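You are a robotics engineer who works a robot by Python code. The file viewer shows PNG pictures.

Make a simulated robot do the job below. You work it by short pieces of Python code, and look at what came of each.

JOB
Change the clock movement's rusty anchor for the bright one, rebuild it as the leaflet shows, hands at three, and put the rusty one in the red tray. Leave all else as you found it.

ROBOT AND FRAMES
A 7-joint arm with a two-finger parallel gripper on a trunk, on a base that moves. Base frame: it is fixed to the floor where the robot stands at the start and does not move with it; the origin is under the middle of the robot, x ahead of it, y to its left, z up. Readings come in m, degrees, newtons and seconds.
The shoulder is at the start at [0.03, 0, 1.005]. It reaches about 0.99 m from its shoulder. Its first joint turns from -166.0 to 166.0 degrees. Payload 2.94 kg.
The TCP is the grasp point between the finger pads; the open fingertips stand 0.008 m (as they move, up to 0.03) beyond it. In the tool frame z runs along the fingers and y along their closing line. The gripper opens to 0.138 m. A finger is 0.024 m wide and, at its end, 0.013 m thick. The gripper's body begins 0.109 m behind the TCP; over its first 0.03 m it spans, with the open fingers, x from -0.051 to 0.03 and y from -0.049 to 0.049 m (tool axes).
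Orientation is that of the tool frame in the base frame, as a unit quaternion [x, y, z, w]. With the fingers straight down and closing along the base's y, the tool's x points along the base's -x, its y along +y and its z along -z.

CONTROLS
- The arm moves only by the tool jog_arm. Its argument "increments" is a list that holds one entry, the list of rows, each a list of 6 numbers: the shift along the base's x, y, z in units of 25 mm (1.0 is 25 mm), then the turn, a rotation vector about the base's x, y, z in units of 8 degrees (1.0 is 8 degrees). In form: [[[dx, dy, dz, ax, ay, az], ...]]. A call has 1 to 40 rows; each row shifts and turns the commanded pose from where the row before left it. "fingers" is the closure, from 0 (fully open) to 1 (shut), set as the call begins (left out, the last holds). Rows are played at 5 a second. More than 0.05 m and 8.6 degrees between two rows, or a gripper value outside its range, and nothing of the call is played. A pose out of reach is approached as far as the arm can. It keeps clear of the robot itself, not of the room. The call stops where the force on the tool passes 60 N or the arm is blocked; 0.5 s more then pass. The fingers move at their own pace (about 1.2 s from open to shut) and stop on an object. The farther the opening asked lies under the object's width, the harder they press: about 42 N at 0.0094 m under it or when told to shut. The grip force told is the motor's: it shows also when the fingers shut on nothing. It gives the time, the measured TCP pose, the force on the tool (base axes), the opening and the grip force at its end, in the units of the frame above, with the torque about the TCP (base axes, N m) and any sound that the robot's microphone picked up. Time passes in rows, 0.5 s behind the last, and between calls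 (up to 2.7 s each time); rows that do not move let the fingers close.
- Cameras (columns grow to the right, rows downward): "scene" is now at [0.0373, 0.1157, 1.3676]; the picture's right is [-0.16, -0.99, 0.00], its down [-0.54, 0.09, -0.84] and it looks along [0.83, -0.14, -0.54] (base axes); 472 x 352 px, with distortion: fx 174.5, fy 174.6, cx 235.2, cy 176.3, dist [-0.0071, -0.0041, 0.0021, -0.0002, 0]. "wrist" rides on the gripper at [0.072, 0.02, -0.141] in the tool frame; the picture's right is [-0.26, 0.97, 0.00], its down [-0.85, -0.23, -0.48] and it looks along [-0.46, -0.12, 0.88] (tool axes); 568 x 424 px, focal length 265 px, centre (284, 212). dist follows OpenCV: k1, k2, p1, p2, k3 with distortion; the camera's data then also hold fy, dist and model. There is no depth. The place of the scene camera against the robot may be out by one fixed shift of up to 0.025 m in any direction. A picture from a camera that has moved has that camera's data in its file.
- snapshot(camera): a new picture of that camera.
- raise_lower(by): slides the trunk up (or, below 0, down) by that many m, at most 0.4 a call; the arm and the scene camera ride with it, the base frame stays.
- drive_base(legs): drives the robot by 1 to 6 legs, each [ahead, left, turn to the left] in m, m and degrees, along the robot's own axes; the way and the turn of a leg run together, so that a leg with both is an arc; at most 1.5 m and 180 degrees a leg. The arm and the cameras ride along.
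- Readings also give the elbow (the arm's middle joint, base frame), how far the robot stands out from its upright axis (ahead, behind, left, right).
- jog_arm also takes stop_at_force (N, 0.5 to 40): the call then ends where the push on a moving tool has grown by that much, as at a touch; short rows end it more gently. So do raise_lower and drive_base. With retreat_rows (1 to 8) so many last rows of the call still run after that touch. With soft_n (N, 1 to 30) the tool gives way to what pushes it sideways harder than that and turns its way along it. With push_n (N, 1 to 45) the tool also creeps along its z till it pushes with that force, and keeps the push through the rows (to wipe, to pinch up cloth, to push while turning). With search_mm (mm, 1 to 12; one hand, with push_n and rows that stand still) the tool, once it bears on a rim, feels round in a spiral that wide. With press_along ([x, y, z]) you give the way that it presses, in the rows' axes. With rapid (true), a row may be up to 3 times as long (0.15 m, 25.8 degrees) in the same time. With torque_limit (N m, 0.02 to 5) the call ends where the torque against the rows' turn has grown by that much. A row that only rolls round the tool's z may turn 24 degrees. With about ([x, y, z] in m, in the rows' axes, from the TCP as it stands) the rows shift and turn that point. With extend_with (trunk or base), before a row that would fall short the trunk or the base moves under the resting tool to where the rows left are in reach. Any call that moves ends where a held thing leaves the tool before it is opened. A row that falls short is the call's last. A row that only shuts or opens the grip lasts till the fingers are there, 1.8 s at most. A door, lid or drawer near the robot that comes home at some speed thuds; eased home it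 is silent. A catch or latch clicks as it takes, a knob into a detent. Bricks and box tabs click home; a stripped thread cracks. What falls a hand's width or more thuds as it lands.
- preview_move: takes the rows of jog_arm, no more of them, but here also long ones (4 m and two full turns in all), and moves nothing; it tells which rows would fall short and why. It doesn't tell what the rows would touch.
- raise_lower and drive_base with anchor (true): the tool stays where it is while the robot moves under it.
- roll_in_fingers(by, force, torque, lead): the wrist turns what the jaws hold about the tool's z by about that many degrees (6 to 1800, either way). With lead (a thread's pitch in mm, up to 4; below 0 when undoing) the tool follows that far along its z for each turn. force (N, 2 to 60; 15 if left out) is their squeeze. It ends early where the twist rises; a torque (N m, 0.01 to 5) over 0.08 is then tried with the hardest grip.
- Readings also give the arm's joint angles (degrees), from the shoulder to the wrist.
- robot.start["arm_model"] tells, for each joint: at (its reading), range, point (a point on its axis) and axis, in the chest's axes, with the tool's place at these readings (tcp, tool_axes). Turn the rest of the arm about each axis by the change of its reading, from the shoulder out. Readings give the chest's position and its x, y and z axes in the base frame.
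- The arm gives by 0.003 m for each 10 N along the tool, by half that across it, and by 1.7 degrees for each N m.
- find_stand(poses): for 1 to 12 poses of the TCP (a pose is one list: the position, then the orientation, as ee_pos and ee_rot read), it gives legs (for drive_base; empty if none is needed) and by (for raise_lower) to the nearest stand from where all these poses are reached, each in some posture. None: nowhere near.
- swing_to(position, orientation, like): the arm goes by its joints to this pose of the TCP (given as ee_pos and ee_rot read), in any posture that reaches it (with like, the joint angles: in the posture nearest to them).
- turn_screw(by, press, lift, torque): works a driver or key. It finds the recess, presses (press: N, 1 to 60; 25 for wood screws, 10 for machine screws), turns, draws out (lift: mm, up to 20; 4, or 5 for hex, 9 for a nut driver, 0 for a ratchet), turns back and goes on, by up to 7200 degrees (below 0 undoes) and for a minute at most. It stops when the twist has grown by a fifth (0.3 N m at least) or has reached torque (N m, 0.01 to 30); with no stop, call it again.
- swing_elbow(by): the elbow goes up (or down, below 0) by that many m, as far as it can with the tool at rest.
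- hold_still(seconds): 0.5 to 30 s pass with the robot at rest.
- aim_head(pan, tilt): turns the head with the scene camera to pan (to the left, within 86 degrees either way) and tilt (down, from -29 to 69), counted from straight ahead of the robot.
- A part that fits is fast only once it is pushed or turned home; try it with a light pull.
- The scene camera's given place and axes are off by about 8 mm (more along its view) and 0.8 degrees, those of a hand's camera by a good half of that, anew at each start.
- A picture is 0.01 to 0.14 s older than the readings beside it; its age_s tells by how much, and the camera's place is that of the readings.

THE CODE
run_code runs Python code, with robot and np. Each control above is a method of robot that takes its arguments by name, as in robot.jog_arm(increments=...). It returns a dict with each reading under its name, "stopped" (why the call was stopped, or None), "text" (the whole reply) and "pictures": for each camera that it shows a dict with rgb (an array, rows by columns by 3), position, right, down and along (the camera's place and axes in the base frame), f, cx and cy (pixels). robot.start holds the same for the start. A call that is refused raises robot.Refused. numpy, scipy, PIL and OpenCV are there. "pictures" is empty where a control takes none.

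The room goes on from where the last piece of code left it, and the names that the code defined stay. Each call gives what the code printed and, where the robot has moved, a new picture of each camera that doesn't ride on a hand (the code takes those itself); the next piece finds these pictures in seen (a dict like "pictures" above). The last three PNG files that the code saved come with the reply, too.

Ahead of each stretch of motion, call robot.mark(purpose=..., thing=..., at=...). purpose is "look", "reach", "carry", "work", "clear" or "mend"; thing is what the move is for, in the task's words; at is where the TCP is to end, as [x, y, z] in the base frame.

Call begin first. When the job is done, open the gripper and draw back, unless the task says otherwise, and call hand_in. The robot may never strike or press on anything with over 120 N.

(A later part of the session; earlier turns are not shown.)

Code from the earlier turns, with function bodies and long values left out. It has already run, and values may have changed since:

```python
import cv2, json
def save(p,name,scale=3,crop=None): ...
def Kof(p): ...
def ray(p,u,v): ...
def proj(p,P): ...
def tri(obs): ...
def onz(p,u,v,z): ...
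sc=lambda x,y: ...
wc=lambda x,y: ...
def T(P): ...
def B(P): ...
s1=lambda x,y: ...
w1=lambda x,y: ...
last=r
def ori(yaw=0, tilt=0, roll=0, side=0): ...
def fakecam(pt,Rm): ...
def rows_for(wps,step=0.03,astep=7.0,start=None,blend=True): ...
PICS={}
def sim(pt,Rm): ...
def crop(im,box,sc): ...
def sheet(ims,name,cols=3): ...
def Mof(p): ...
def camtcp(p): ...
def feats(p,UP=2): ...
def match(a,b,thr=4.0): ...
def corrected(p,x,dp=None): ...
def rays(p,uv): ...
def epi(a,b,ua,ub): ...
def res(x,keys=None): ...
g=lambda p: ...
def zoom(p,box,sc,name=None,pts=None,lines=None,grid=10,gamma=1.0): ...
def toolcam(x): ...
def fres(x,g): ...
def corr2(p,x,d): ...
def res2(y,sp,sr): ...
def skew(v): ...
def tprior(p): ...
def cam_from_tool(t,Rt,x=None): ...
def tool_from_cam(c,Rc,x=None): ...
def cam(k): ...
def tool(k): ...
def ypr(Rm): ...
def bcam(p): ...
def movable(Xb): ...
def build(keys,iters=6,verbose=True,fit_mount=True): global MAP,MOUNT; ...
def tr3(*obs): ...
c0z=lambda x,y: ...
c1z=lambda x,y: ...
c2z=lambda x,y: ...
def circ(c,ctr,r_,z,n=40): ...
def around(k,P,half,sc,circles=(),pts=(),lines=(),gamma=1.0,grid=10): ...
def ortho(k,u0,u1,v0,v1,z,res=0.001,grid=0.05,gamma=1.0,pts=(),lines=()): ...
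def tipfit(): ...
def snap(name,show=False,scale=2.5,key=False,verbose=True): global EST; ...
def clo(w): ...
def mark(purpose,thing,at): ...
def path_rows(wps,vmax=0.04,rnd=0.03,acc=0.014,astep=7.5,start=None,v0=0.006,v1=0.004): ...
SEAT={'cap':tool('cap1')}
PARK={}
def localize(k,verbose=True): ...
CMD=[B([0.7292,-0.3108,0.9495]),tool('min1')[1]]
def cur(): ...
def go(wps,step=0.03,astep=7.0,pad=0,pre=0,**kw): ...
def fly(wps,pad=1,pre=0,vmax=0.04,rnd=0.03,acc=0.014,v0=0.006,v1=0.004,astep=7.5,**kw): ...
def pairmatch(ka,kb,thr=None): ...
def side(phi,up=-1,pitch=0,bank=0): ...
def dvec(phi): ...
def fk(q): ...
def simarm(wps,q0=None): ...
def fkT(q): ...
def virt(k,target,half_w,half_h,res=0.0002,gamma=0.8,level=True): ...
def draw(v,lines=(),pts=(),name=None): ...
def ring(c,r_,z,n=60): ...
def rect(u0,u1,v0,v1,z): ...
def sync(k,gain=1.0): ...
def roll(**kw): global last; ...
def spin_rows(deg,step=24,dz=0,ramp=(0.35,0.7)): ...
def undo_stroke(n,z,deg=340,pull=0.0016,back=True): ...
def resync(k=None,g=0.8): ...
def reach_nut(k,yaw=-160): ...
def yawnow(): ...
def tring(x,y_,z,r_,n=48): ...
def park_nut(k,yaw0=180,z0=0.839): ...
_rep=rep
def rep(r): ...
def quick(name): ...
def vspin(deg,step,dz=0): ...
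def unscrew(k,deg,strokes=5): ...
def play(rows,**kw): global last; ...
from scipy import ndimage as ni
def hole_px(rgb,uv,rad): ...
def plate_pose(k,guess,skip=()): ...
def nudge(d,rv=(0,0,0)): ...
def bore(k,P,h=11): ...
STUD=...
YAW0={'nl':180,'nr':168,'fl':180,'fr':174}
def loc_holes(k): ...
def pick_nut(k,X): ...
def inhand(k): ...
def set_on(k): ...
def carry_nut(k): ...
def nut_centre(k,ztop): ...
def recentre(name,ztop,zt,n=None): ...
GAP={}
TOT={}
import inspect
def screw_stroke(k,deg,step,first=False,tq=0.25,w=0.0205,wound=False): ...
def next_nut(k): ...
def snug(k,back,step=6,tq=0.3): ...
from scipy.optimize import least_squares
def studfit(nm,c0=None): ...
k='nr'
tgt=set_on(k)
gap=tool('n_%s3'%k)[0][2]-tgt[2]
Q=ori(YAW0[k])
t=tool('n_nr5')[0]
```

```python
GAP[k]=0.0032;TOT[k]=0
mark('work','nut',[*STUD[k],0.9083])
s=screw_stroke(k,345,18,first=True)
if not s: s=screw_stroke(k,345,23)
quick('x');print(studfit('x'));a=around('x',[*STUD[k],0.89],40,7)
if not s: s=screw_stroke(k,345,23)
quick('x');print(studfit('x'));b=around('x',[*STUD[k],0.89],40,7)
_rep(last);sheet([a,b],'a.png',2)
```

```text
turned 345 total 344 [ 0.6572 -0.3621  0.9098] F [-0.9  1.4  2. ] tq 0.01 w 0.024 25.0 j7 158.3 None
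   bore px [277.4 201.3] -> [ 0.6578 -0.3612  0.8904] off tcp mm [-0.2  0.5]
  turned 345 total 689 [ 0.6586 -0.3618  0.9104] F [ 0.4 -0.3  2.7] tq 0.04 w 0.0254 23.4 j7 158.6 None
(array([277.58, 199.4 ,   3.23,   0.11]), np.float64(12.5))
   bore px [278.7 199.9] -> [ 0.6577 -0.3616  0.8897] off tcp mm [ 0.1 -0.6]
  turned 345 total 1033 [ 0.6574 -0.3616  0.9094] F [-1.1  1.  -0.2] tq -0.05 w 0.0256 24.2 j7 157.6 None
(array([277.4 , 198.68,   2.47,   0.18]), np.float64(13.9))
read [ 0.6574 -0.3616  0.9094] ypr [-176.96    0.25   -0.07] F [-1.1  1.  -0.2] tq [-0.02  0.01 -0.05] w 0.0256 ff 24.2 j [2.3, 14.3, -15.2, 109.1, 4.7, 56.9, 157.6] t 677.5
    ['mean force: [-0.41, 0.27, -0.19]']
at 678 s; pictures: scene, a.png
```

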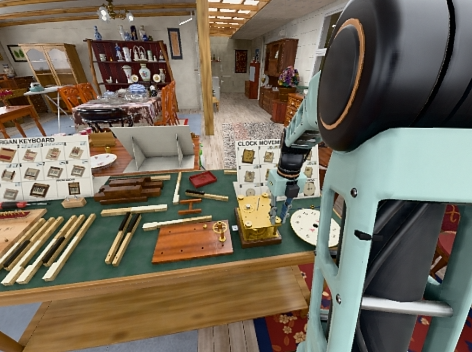

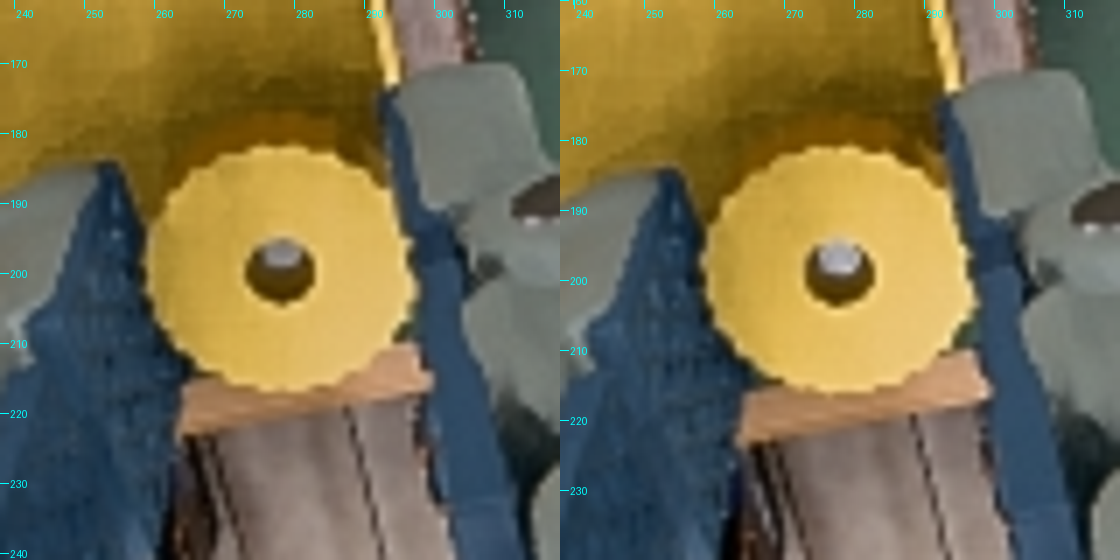

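```python
s=screw_stroke(k,345,21)
quick('x');print(studfit('x'));a=around('x',[*STUD[k],0.89],40,7)
s=snug(k,135,6,tq=0.25)
quick('x');print(studfit('x'));b=around('x',[*STUD[k],0.89],40,7)
sheet([a,b],'a.png',2)
```

```text
bore px [277. 200.] -> [ 0.657  -0.3625  0.8889] off tcp mm [-0.3  0.9]
  turned 345 total 1377 [ 0.6583 -0.3619  0.9092] F [ 0.8 -0.2  3.3] tq -0.04 w 0.0238 15.3 j7 158.4 None
(array([277.69, 199.2 ,   1.82,   0.11]), np.float64(13.9))
   bore px [277.8 200.7] -> [ 0.6571 -0.3612  0.888 ] off tcp mm [ 0.3 -0.6]
  turned 135 total 1511
read [ 0.6578 -0.3615  0.9069] ypr [-176.61    0.17   -0.32] F [-0.9  0.6 -2. ] tq [-0.01 -0.06  0.1 ] w 0.0241 ff 41.8 j [3.5, 14.6, -14.0, 108.9, 4.6, 57.0, 157.5] t 696.0
    ['mean force: [-0.29, -0.11, -0.05]']
(array([277.56, 199.53,   1.56,   0.21]), np.float64(13.9))
at 696 s; pictures: scene, a.png
```

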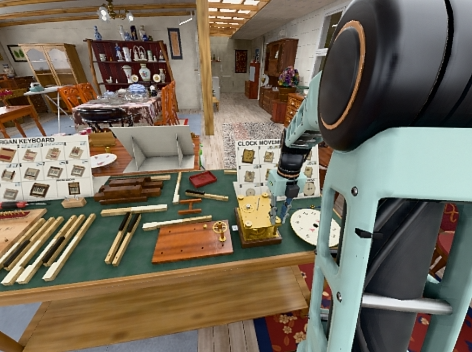

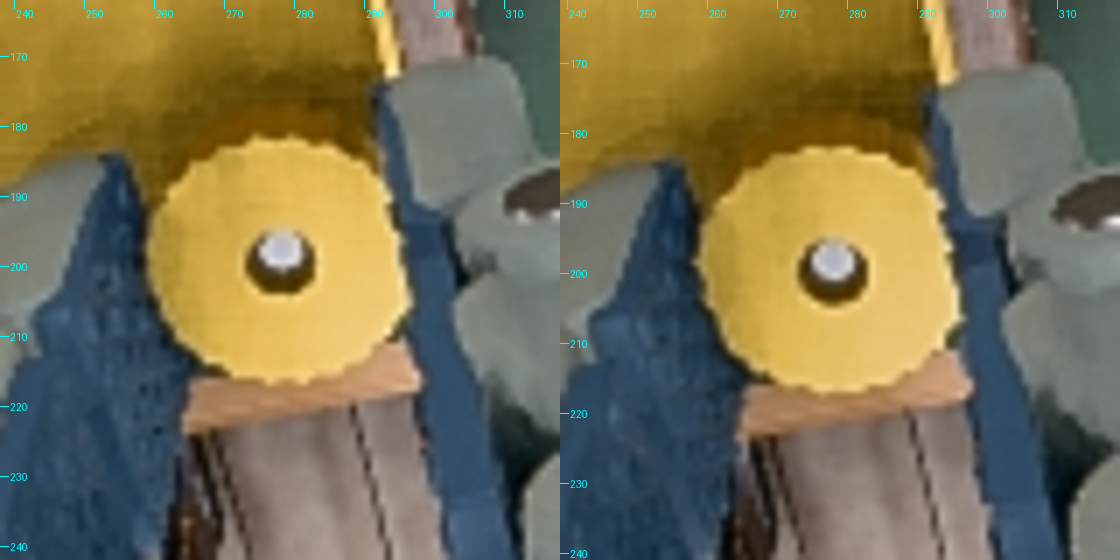

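```python
print([l for l in last['text'].split('\n') if 'joints allow' in l])
r_=play(spin_rows(-10,1.5)+[[0.]*6]*2,torque_limit=0.25);_rep(r_)
quick('x');print(studfit('x'))
```

```text
["joints allow a turn about the tool's z of: [20.0, -360.0]"]
read [ 0.6579 -0.3616  0.9069] ypr [-179.39    0.17   -0.32] F [ 0.  -0.5  0.3] tq [-0.05  0.06 -0.08] w 0.0241 ff 41.7 j [3.1, 14.7, -14.4, 108.8, 4.8, 57.0, 160.0] t 697.8
    ['stopped in row 4: the torque grew by the amount asked; the commanded pose is now the measured one']
read [ 0.6579 -0.3616  0.9069] ypr [-179.39    0.17   -0.32] F [ 0.  -0.5  0.3] tq [-0.05  0.06 -0.08] w 0.0241 ff 41.7 j [3.1, 14.7, -14.4, 108.8, 4.8, 57.0, 160.0] t 697.8
    ['stopped in row 4: the torque grew by the amount asked; the commanded pose is now the measured one']
(array([277.57, 199.64,   1.71,   0.2 ]), np.float64(14.3))
at 698 s; pictures: scene
```

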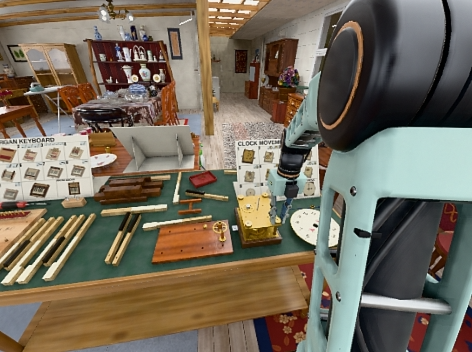

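```python
print(PARK);print(SEAT)
ims=[]
for nm in ['cp0','cp1','cp2','cp3','cp4','pl14']:
    p=PICS[nm];print(nm,tool(nm)[0],ypr(tool(nm)[1]).round(2),p['w'],p.get('weak'))
    ims.append(zoom(p,(203,120,353,270),4,grid=50))
sheet(ims,'a.png',3)
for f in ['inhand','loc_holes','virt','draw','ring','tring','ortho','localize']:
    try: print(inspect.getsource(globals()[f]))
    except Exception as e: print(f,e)
```

```text
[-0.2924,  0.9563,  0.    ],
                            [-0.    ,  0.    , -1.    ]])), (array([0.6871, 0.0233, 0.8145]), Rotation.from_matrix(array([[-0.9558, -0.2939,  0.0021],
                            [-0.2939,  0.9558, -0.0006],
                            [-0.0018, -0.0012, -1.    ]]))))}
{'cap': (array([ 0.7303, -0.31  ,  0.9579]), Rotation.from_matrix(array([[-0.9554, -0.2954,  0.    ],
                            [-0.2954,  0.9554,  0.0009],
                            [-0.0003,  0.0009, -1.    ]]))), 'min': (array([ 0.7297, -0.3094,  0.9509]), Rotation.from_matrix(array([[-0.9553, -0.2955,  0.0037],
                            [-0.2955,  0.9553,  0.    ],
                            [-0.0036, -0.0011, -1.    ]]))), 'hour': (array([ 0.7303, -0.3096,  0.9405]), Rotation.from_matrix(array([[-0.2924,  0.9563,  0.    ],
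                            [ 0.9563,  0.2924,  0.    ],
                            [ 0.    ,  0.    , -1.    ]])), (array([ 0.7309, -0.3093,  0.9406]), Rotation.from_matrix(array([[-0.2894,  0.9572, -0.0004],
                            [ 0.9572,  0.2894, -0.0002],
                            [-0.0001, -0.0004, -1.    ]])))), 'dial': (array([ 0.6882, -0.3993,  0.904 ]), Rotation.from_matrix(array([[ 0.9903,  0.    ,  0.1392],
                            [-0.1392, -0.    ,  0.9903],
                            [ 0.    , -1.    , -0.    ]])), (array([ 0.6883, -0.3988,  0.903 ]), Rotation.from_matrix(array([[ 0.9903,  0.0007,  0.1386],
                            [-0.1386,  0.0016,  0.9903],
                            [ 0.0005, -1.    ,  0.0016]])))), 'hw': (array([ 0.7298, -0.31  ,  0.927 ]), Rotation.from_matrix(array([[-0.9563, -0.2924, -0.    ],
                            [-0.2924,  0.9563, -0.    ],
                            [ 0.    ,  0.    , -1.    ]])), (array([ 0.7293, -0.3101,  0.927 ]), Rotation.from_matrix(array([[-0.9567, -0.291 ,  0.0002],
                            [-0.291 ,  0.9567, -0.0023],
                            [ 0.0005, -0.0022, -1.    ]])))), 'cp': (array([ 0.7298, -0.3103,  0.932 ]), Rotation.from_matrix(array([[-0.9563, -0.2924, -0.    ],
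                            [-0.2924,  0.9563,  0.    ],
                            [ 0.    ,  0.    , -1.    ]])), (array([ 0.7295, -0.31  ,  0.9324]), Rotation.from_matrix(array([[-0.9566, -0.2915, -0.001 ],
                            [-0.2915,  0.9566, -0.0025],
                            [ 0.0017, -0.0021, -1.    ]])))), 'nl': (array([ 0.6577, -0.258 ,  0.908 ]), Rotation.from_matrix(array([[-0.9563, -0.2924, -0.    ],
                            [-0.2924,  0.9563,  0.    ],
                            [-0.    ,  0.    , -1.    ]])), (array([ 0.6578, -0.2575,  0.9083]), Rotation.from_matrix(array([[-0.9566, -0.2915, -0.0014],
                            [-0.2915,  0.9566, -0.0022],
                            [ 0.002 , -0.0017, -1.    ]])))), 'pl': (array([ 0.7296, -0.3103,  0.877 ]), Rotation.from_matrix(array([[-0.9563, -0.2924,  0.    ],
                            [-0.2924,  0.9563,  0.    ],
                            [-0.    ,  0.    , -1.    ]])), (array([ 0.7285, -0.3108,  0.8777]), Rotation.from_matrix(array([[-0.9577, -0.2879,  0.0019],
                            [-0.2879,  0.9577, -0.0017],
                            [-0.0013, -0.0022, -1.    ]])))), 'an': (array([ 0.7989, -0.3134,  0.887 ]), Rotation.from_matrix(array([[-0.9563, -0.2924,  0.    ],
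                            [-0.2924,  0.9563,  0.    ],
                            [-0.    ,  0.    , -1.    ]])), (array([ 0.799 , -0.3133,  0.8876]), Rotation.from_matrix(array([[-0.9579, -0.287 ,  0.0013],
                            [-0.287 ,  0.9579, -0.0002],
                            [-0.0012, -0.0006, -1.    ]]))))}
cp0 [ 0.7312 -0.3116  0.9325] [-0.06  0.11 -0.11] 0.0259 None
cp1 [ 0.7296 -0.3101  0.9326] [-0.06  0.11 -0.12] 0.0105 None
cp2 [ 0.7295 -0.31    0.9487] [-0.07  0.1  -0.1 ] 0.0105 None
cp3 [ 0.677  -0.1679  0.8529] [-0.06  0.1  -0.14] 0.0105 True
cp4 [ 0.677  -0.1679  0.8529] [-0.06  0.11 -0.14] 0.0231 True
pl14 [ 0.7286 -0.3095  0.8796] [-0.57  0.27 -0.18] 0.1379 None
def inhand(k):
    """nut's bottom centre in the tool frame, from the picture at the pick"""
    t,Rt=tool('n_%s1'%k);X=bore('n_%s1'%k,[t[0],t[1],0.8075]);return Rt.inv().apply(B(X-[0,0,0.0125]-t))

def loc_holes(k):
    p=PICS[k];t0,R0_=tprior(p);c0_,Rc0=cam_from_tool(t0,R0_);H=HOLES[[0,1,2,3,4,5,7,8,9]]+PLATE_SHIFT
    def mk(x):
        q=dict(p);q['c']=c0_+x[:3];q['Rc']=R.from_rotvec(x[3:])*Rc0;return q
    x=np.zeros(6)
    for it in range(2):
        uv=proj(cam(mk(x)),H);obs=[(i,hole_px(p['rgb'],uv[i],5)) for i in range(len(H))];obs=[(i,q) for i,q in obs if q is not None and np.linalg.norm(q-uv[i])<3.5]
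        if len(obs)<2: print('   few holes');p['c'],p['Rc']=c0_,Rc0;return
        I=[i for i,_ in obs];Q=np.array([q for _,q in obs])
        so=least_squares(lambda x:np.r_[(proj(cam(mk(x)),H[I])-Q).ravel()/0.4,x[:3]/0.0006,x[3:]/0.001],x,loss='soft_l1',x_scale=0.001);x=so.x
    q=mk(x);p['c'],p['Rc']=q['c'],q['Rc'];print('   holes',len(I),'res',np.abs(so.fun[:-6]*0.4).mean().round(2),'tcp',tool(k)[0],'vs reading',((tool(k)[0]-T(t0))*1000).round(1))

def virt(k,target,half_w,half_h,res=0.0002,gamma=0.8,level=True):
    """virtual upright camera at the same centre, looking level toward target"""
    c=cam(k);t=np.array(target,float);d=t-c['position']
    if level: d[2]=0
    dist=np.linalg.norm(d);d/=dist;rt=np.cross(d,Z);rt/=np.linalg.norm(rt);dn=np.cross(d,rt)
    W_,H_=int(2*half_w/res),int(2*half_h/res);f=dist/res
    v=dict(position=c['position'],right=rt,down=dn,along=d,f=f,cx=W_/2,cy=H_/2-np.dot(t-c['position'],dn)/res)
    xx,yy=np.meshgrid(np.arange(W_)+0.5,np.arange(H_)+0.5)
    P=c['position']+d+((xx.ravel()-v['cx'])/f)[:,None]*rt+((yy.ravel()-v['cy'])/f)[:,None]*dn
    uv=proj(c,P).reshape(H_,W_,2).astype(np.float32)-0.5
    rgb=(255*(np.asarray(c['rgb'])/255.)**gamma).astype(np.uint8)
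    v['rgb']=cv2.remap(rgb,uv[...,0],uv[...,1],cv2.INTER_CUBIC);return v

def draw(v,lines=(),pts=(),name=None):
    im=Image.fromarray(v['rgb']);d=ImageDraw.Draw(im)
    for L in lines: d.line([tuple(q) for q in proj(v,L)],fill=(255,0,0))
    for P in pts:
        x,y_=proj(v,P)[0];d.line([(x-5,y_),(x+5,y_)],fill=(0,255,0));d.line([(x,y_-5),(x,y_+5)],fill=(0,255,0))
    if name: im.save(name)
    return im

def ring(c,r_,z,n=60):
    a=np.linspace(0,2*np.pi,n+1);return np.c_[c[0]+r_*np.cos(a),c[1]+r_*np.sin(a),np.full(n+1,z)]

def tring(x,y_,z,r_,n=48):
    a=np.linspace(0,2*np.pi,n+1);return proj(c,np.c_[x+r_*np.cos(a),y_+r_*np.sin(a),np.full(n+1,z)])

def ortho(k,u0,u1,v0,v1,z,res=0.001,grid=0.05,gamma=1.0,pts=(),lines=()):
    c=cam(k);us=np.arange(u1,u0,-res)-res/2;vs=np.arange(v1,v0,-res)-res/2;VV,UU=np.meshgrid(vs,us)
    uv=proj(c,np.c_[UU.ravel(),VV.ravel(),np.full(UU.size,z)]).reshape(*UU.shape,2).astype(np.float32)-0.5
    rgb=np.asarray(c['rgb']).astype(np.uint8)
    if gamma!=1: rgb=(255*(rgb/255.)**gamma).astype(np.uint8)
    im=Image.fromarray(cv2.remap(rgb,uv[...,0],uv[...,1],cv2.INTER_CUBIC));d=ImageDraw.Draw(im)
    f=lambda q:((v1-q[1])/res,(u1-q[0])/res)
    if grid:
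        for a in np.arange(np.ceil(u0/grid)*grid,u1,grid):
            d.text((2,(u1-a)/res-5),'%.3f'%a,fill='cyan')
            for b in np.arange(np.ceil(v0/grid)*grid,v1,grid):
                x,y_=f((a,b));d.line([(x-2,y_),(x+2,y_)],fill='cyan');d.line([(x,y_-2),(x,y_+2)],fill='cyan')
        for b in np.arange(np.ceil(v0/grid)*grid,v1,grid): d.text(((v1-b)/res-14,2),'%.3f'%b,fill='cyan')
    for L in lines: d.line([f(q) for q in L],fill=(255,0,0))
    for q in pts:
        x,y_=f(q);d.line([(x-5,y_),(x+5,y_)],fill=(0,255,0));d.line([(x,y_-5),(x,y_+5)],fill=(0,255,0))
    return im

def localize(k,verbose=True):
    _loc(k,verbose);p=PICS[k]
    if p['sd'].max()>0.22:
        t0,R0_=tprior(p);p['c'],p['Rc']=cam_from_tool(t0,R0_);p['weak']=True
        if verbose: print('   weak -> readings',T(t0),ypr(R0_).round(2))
at 698 s; pictures: a.png
```

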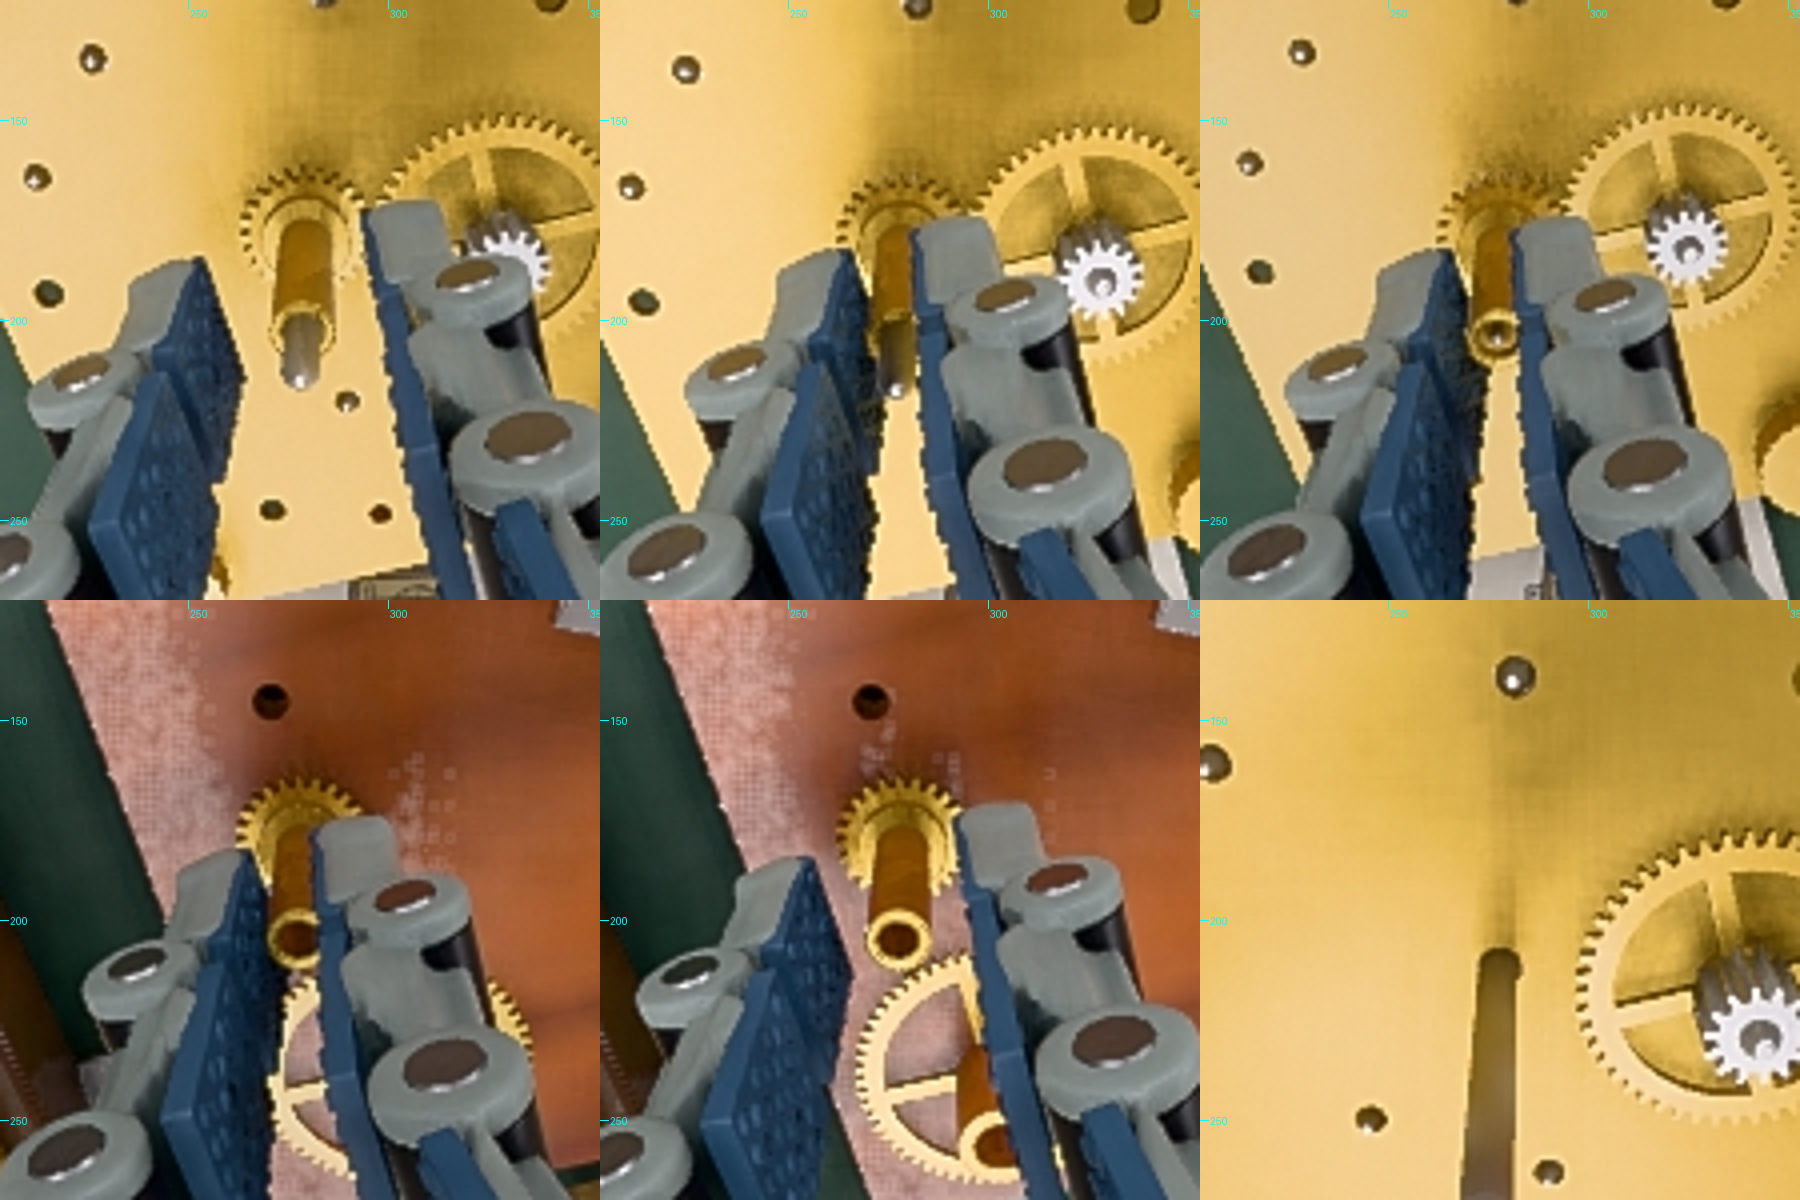

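```python
Xr=bore('cp4',[0.6769,-0.1678,0.8405],10)
q=np.array([0.6769,-0.1678]);p=T(CMD[0])
mark('clear','nut',[p[0],p[1],0.96])
go([],pad=1,fingers=clo(0.036)); resync(None,1.0);p=T(CMD[0]);y=yawnow();y=y-360 if y>0 else y
mark('reach','cannon pinion',[*q,0.8525])
fly([([p[0],p[1],0.99],ori(y+12)),([0.655,-0.26,0.99],ori(y/2)),([*q,0.96],ori(-12)),([*q,0.872],ori())],rnd=[0.03,0.04,0.03],astep=8.4,pad=2)
_rep(last)
snap('cp5');X=bore('cp5',[*q,0.8405],10)
around('cp5',[*q,0.8405],60,6,pts=[X]).save('a.png')
```

```text
   bore px [279.1 204.1] -> [ 0.6767 -0.1671  0.8405] off tcp mm [-0.3  0.9]
read [ 0.6791 -0.1684  0.8704] ypr [-0.09 -0.11 -0.02] F [ 0.3 -0.5 -0.2] tq [ 0.02 -0.04  0.01] w 0.0351 ff 0.1 j [-1.8, 19.2, 10.0, 109.0, -4.2, 52.2, 14.1] t 704.5
    ['mean force: [0.31, -0.29, -0.44]']
cp5 tcp [ 0.6774 -0.1681  0.8706] ypr [-0.05  0.01 -0.04] n 217 med 0.49 sd [0.14 0.16 0.14] vs reading [-0.7 -0.3  0.1]
   bore px [278.6 189.8] -> [ 0.6749 -0.1671  0.8405] off tcp mm [-2.4  1. ]
at 704 s; pictures: scene, a.png
```

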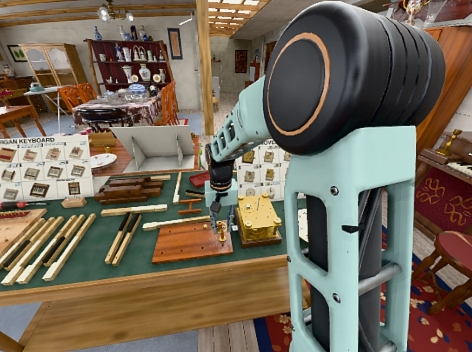

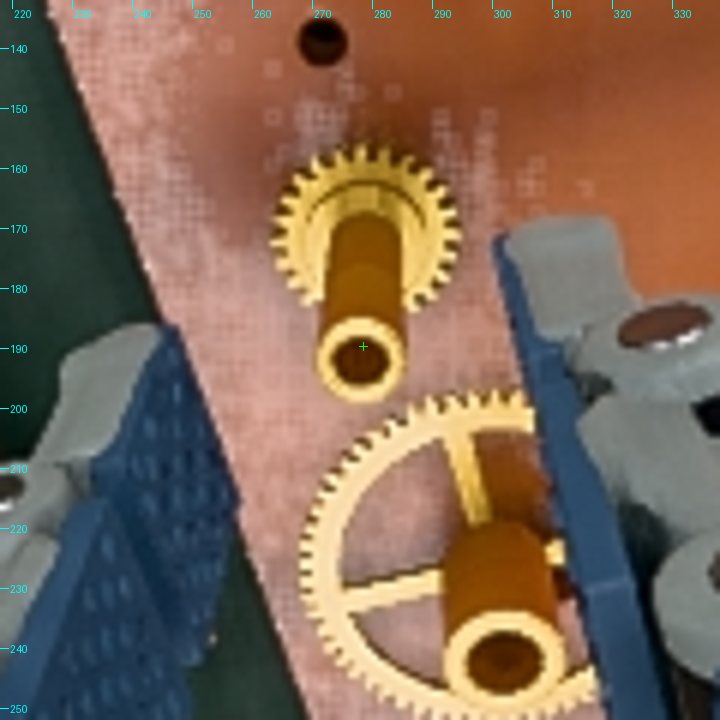

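```python
def edgefit(k,P,r,sign=1,span=0.35,angs=None,fixr=False,it=3,ch=None):
    """circle of radius r in the level plane through P: fits the dark->bright (sign=1, outward) edge"""
    c=cam(k);g=np.asarray(c['rgb']).astype(np.float32);g=g.mean(2) if ch is None else g@np.array(ch,np.float32)
    P=np.array(P,float);a=np.radians(np.arange(0,360,7.5) if angs is None else np.array(angs,float));D=np.c_[np.cos(a),np.sin(a)];rr=r
    for _ in range(it):
        s=np.linspace(rr*(1-span),rr*(1+span),61)
        W=np.c_[(P[:2]+s[None,:,None]*D[:,None,:]).reshape(-1,2),np.full(len(a)*61,P[2])]
        uv=proj(c,W).reshape(len(a),61,2).astype(np.float32)-0.5
        pr=cv2.remap(g,uv[...,0],uv[...,1],cv2.INTER_CUBIC);gr=sign*ni.gaussian_filter1d(pr,3,axis=1,order=1)
        j=gr[:,3:-3].argmax(1)+3;w=gr[np.arange(len(a)),j];E=P[:2]+s[j][:,None]*D;w=np.clip(w/np.percentile(w,70),0,1)
        f=lambda x:w*(np.linalg.norm(E-x[:2],axis=1)-(r if fixr else x[2]))/0.00015
        so=least_squares(f,[*P[:2],rr],loss='cauchy',x_scale=0.001);P[:2]=so.x[:2];rr=r if fixr else so.x[2]
    return P,rr,float(np.median(np.abs(so.fun))*0.15)
for nm,z in (('cp4',0.8405),('cp5',0.8405)):
    P,rr,e=edgefit(nm,[0.6768,-0.1678,z],0.003);print(nm,P,rr,e,proj(cam(nm),P),(P-tool(nm)[0])*1000)
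P,rr,e=edgefit('cp2',[0.7296,-0.310,0.9367],0.003);print(P,rr,e,proj(cam('cp2'),P),(P-tool('cp2')[0])*1000)
```

```text
cp4 [ 0.6771 -0.1681  0.8405] 0.0032886175367251792 0.07451676558801892 [[277.6134 205.0891]] [  0.111   -0.1817 -12.3705]
cp5 [ 0.6766 -0.1679  0.8405] 0.0031891518699311153 0.07227277228189465 [[278.1707 192.3002]] [ -0.726    0.1361 -30.068 ]
[ 0.7293 -0.3104  0.9367] 0.0034690487953424054 0.08316084644945876 [[277.1989 205.0064]] [ -0.1973  -0.3427 -11.9753]
at 704 s; pictures: none, as the robot has not moved
```

```python
resync('cp5',1.0)
fly([([0.6767,-0.1679,0.8527],ori())],vmax=0.008,pad=1,fingers=clo(0.024))
snap('cp6');P,rr,e=edgefit('cp6',[0.6768,-0.1678,0.8405],0.003);off=(P-tool('cp6')[0]);print(P,proj(cam('cp6'),P),off*1000)
if np.abs(off[:2]).max()<0.0012:
    go([],pad=2,fingers=clo(0.003));_rep(last)
    snap('cp7');P,rr,e=edgefit('cp7',[0.6768,-0.1678,0.8405],0.003);print(P,proj(cam('cp7'),P),(P-tool('cp7')[0])*1000)
    sheet([zoom(PICS[n],(238,150,318,230),8,grid=20) for n in('cp3','cp7')],'a.png',2)
```

```text
cp6 tcp [ 0.6767 -0.1672  0.8532] ypr [-0.08  0.   -0.06] n 182 med 0.57 sd [0.16 0.17 0.15] vs reading [ 0.  -0.  -0.2]
[ 0.6765 -0.1679  0.8405] [[276.7428 204.7224]] [ -0.1236  -0.6602 -12.6559]
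read [ 0.6773 -0.1669  0.854 ] ypr [-0.09 -0.11 -0.02] F [0.6 0.1 0.1] tq [-0.03  0.01 -0.01] w 0.0103 ff 42.1 j [-2.1, 20.7, 9.8, 110.2, -4.6, 49.5, 14.6] t 706.4
    ['mean force: [0.36, 0.06, 0.04]']
cp7 tcp [ 0.6767 -0.1674  0.8531] ypr [-0.07  0.01 -0.04] n 205 med 0.51 sd [0.15 0.17 0.14] vs reading [ 0.  -0.2 -0.2]
[ 0.6765 -0.1675  0.8405] [[277.5232 204.5777]] [ -0.1147  -0.1531 -12.6056]
at 706 s; pictures: scene, a.png
```

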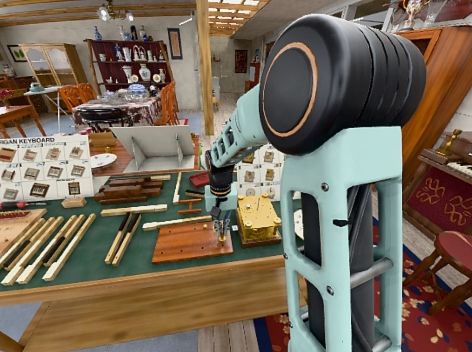

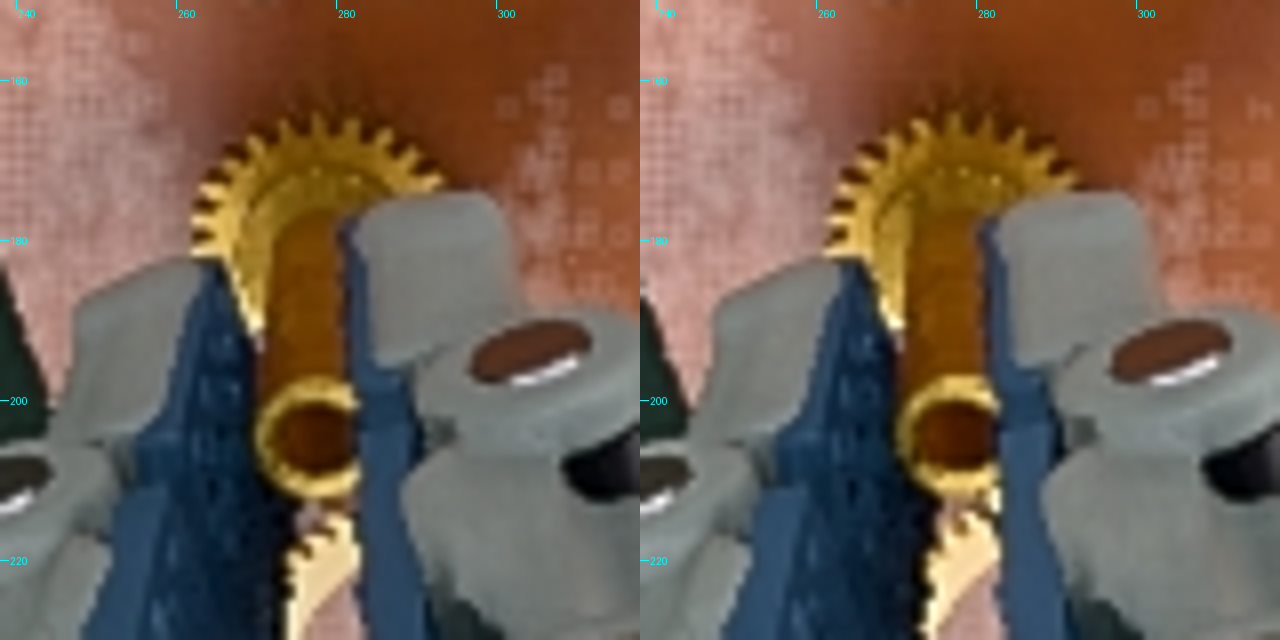

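```python
ims=[]
AXT=np.array([0.7298,-0.3100,0.938])
for nm in ['n_nl2','n_fl2','n_nr2','n_nr5','n_fr2','cp7','cp5','pl14']:
    c=cam(nm);uv=proj(c,AXT)[0];print(nm,uv,PICS[nm].get('weak'))
    if 10<uv[0]<558 and 10<uv[1]<414:
        v=virt(nm,[0.7298,-0.31,0.915],0.012,0.035,res=0.0001)
        ims.append(draw(v,lines=[[[0.7298,-0.31,0.8755],[0.7298,-0.31,0.945]]],pts=[AXT]))
sheet(ims,'a.png',7)
```

```text
n_nl2 [354.9751  41.2003] True
n_fl2 [386.7493 300.5477] True
n_nr2 [105.2517 152.2214] True
n_nr5 [ 96.4145 158.143 ] True
n_fr2 [248.3013 334.139 ] True
cp7 [  5.9098 476.2321] None
cp5 [ 37.4343 429.5227] None
pl14 [273.6102 288.2443] None
at 706 s; pictures: a.png
```

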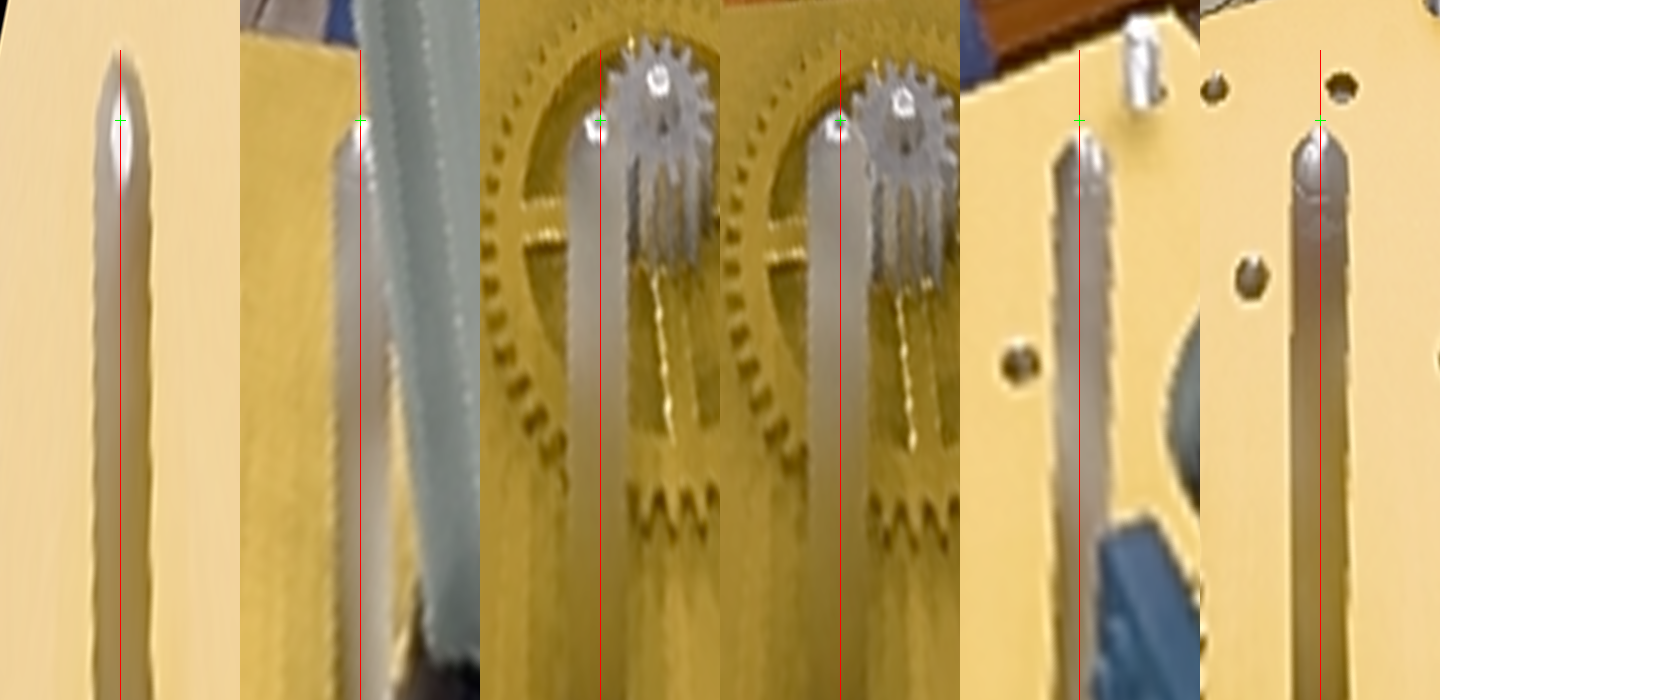

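```python
AXY=np.array([0.7298,-0.3100]);q=np.array([0.6767,-0.1676])
resync('cp7',1.0)
mark('carry','cannon pinion',[*AXY,0.9327])
fly([([*q,0.96],ori()),([0.703,-0.24,1.02],ori()),([*AXY,1.02],ori()),([*AXY,1.001],ori())],rnd=[0.04,0.03,0.012],pad=2);_rep(last)
snap('cp8');loc_holes('cp8')
zoom(PICS['cp8'],(208,120,348,240),7,'a.png',grid=20);
```

```text
read [ 0.7296 -0.3125  1.0028] ypr [-0.09 -0.1  -0.13] F [ 0.4 -0.2  0.1] tq [0.02 0.01 0.01] w 0.0103 ff 41.5 j [10.5, 18.6, 4.0, 86.4, -1.4, 75.0, -6.1] t 708.9
    ['mean force: [0.31, -0.04, -0.45]']
cp8 tcp [ 0.729  -0.3114  1.0026] ypr [-0.06 -0.   -0.1 ] n 850 med 0.34 sd [0.04 0.06 0.04] vs reading [-0.5  0.5 -0.2]
   holes 5 res 0.22 tcp [ 0.729  -0.3115  1.0026] vs reading [-0.4  0.4 -0.2]
at 709 s; pictures: scene, a.png
```

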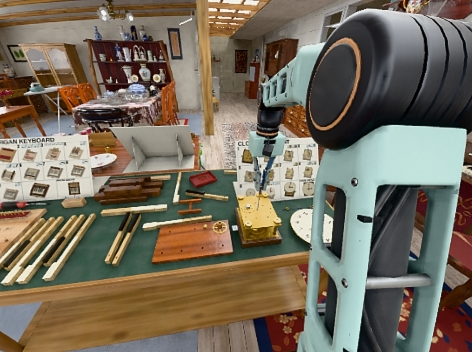

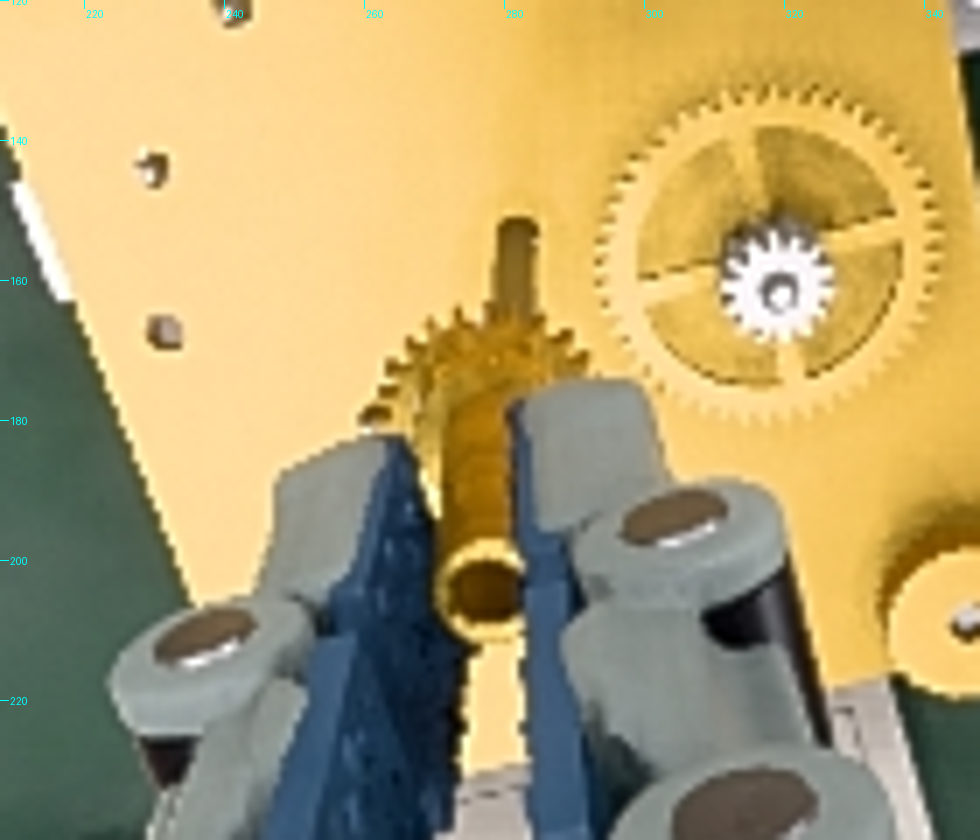

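```python
resync('cp8',1.0)
tg=np.array([0.7298,-0.3099])
go([([*tg,1.000],ori()),([*tg,0.985],ori())],step=[0.0012,0.002],stop_at_force=4);_rep(last)
snap('cp9');loc_holes('cp9')
zoom(PICS['cp9'],(208,120,348,240),7,'a.png',grid=20);
```

```text
read [ 0.7285 -0.3089  0.9828] ypr [-0.09 -0.1  -0.13] F [-0.1  0.4  0. ] tq [0.   0.01 0.01] w 0.0103 ff 41.9 j [10.3, 19.3, 4.0, 88.7, -1.4, 72.1, -5.7] t 711.6
cp9 tcp [ 0.7296 -0.3087  0.9831] ypr [-0.08 -0.   -0.08] n 875 med 0.34 sd [0.04 0.05 0.04] vs reading [ 0.6  0.9 -0.4]
   holes 8 res 0.62 tcp [ 0.7293 -0.3088  0.9834] vs reading [ 0.3  0.8 -0.2]
at 712 s; pictures: scene, a.png
```

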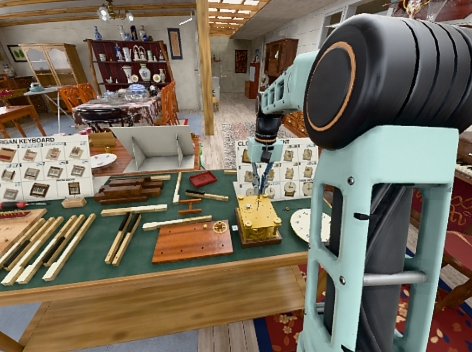

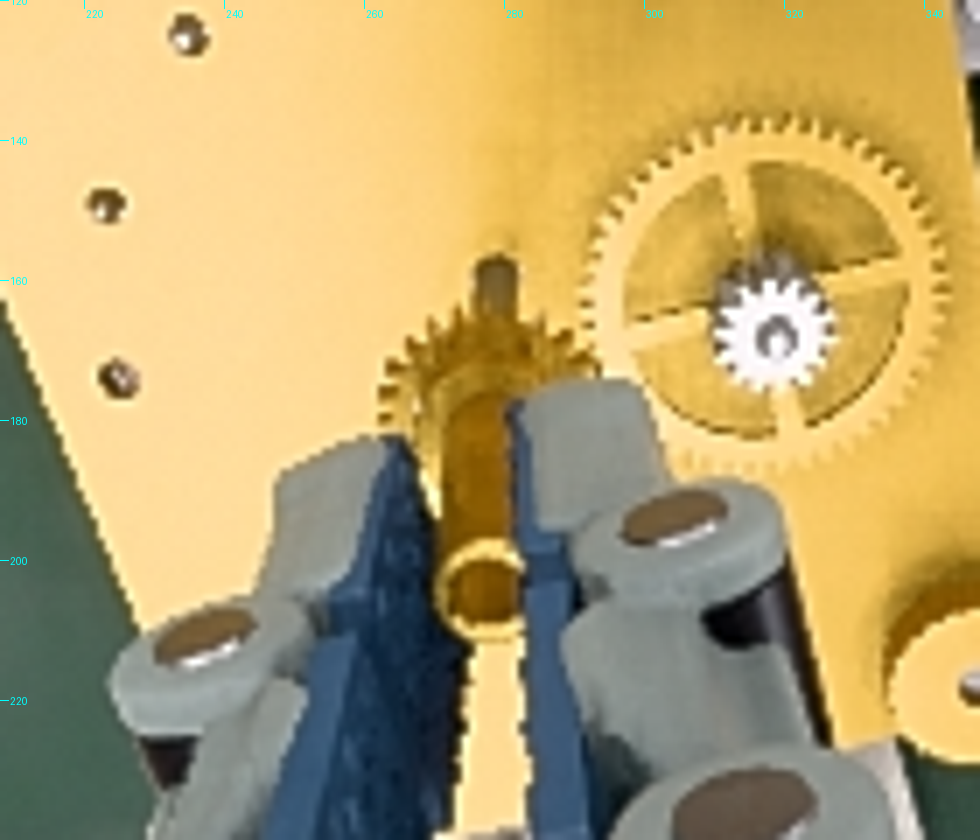

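```python
resync('cp9',0.6)
go([([*tg,0.975],ori()),([*tg,0.943],ori()),([*tg,0.9310],ori())],step=[0.004,0.005,0.0015],stop_at_force=4);_rep(last)
snap('cp10');loc_holes('cp10')
sheet([zoom(PICS[n],(238,140,358,230),7,grid=20) for n in('cp1','cp10')],'a.png',2)
```

```text
read [ 0.7317 -0.309   0.9326] ypr [-0.09 -0.1  -0.13] F [-0.2  1.1  0.3] tq [-0.    0.02 -0.03] w 0.0103 ff 42.5 j [10.2, 21.7, 3.8, 93.6, -1.6, 64.7, -5.6] t 716.0
    ["stopped in row 18: the force on the tool changed by as much as was asked; the commanded pose now lies on the row's line, as far along as the tool got"]
read [ 0.7317 -0.309   0.9326] ypr [-0.09 -0.1  -0.13] F [-0.2  1.1  0.3] tq [-0.    0.02 -0.03] w 0.0103 ff 42.5 j [10.2, 21.7, 3.8, 93.6, -1.6, 64.7, -5.6] t 716.0
    ["stopped in row 18: the force on the tool changed by as much as was asked; the commanded pose now lies on the row's line, as far along as the tool got"]
cp10 tcp [ 0.7306 -0.3093  0.933 ] ypr [-0.07  0.   -0.08] n 764 med 0.32 sd [0.04 0.05 0.05] vs reading [-0.5 -0.3 -1. ]
   holes 7 res 0.59 tcp [ 0.7305 -0.3092  0.9334] vs reading [-0.6 -0.2 -0.6]
at 716 s; pictures: scene, a.png
```

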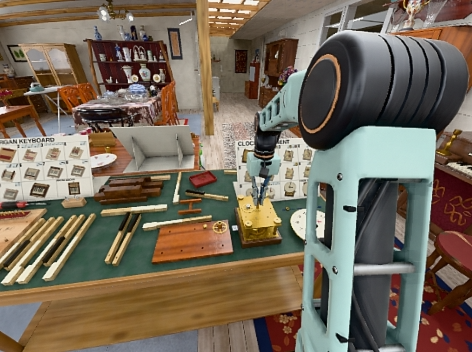

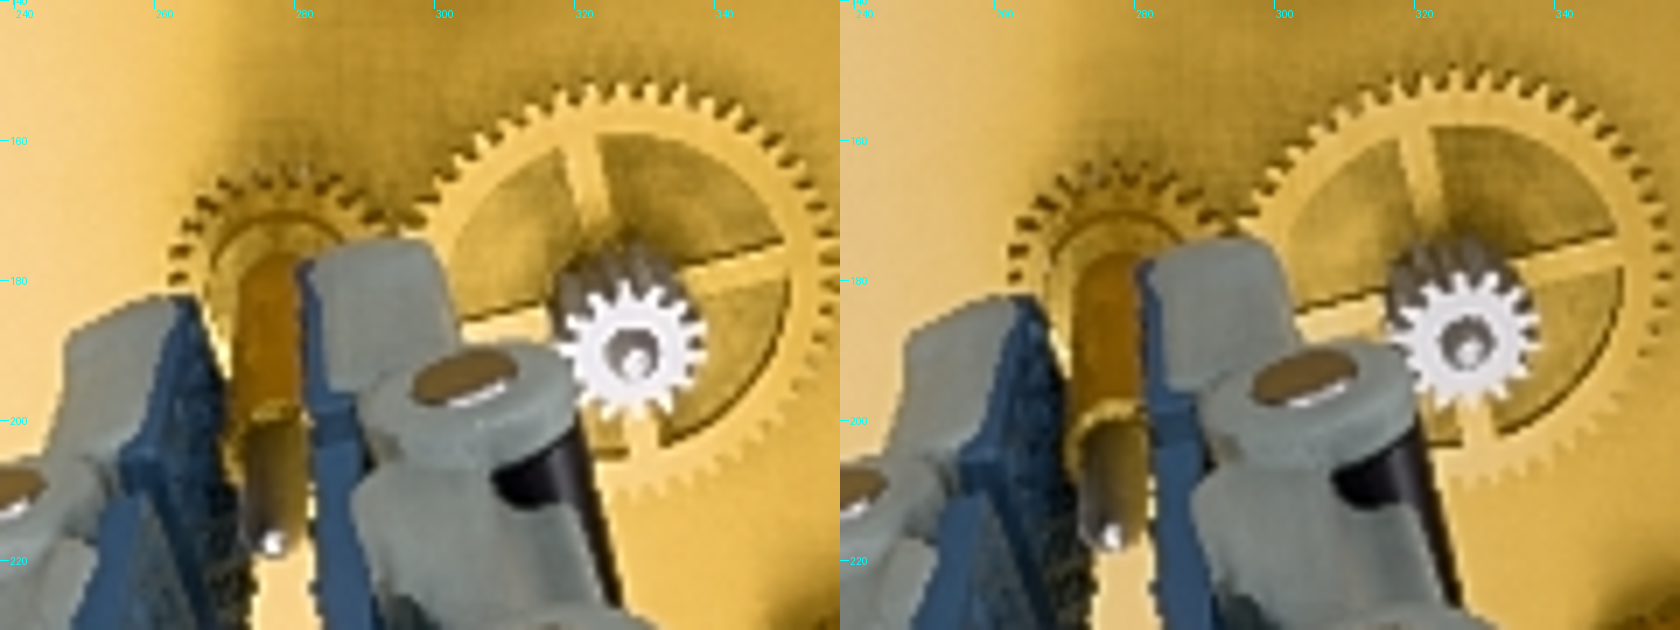

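```python
mark('clear','cannon pinion',[*AXY,0.985])
go([],pad=1,fingers=clo(0.027))
snap('cp11');resync('cp11',1.0)
for nm in('cp0','cp11'):
    P,rr,e=edgefit(nm,[0.7298,-0.31,0.9205],0.0052,sign=-1,span=0.2,angs=np.r_[100:261:10]);print(nm,P,rr,e)
a=sheet([zoom(PICS[n],(238,140,358,230),7,grid=20) for n in('cp0','cp11')],'a.png',2)
q=np.array([0.7329,-0.1638]);p=T(CMD[0])
mark('reach','hour wheel',[*q,0.8385])
fly([([p[0],p[1],0.995],ori()),([*q,0.975],ori()),([*q,0.858],ori())],rnd=[0.02,0.05],pad=2);_rep(last)
snap('hw6')
for nm in('hw5','hw6'):
    P,rr,e=edgefit(nm,[*q,0.8265],0.0053);print(nm,P,rr,e,proj(cam(nm),P),(P-tool(nm)[0])*1000)
sheet([zoom(PICS[n],(228,140,328,240),7,grid=20) for n in('hw5','hw6')],'b.png',2)
```

```text
cp11 tcp [ 0.7306 -0.3092  0.933 ] ypr [-0.07 -0.   -0.08] n 820 med 0.32 sd [0.04 0.04 0.05] vs reading [-0.5 -0.3 -1. ]
cp0 [ 0.729  -0.3103  0.9205] 0.004340098759990087 0.07083041994990615
cp11 [ 0.7299 -0.3093  0.9205] 0.0045467959248500205 0.06696781796071156
read [ 0.734  -0.1635  0.8576] ypr [ 0.25 -0.02  0.11] F [0.6 0.2 0.7] tq [ 0.02 -0.02 -0.04] w 0.0261 ff 0.0 j [-3.7, 27.7, 7.4, 98.1, -4.2, 54.4, 12.7] t 719.0
    ['mean force: [0.3, 0.26, -0.25]']
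hw6 tcp [ 0.7332 -0.1647  0.857 ] ypr [ 0.35 -0.03 -0.01] n 139 med 1.35 sd [0.1  0.15 0.15] vs reading [-0.3 -0.9 -0.3]
hw5 [ 0.7317 -0.1633  0.8265] 0.00534494456900056 0.059736836487219246 [[278.2653 202.7842]] [ -1.3244   0.6539 -12.3193]
hw6 [ 0.7318 -0.1635  0.8265] 0.005403799440681765 0.06006203233540221 [[279.3933 190.768 ]] [ -1.3922   1.1956 -30.5114]
at 719 s; pictures: scene, a.png, b.png
```

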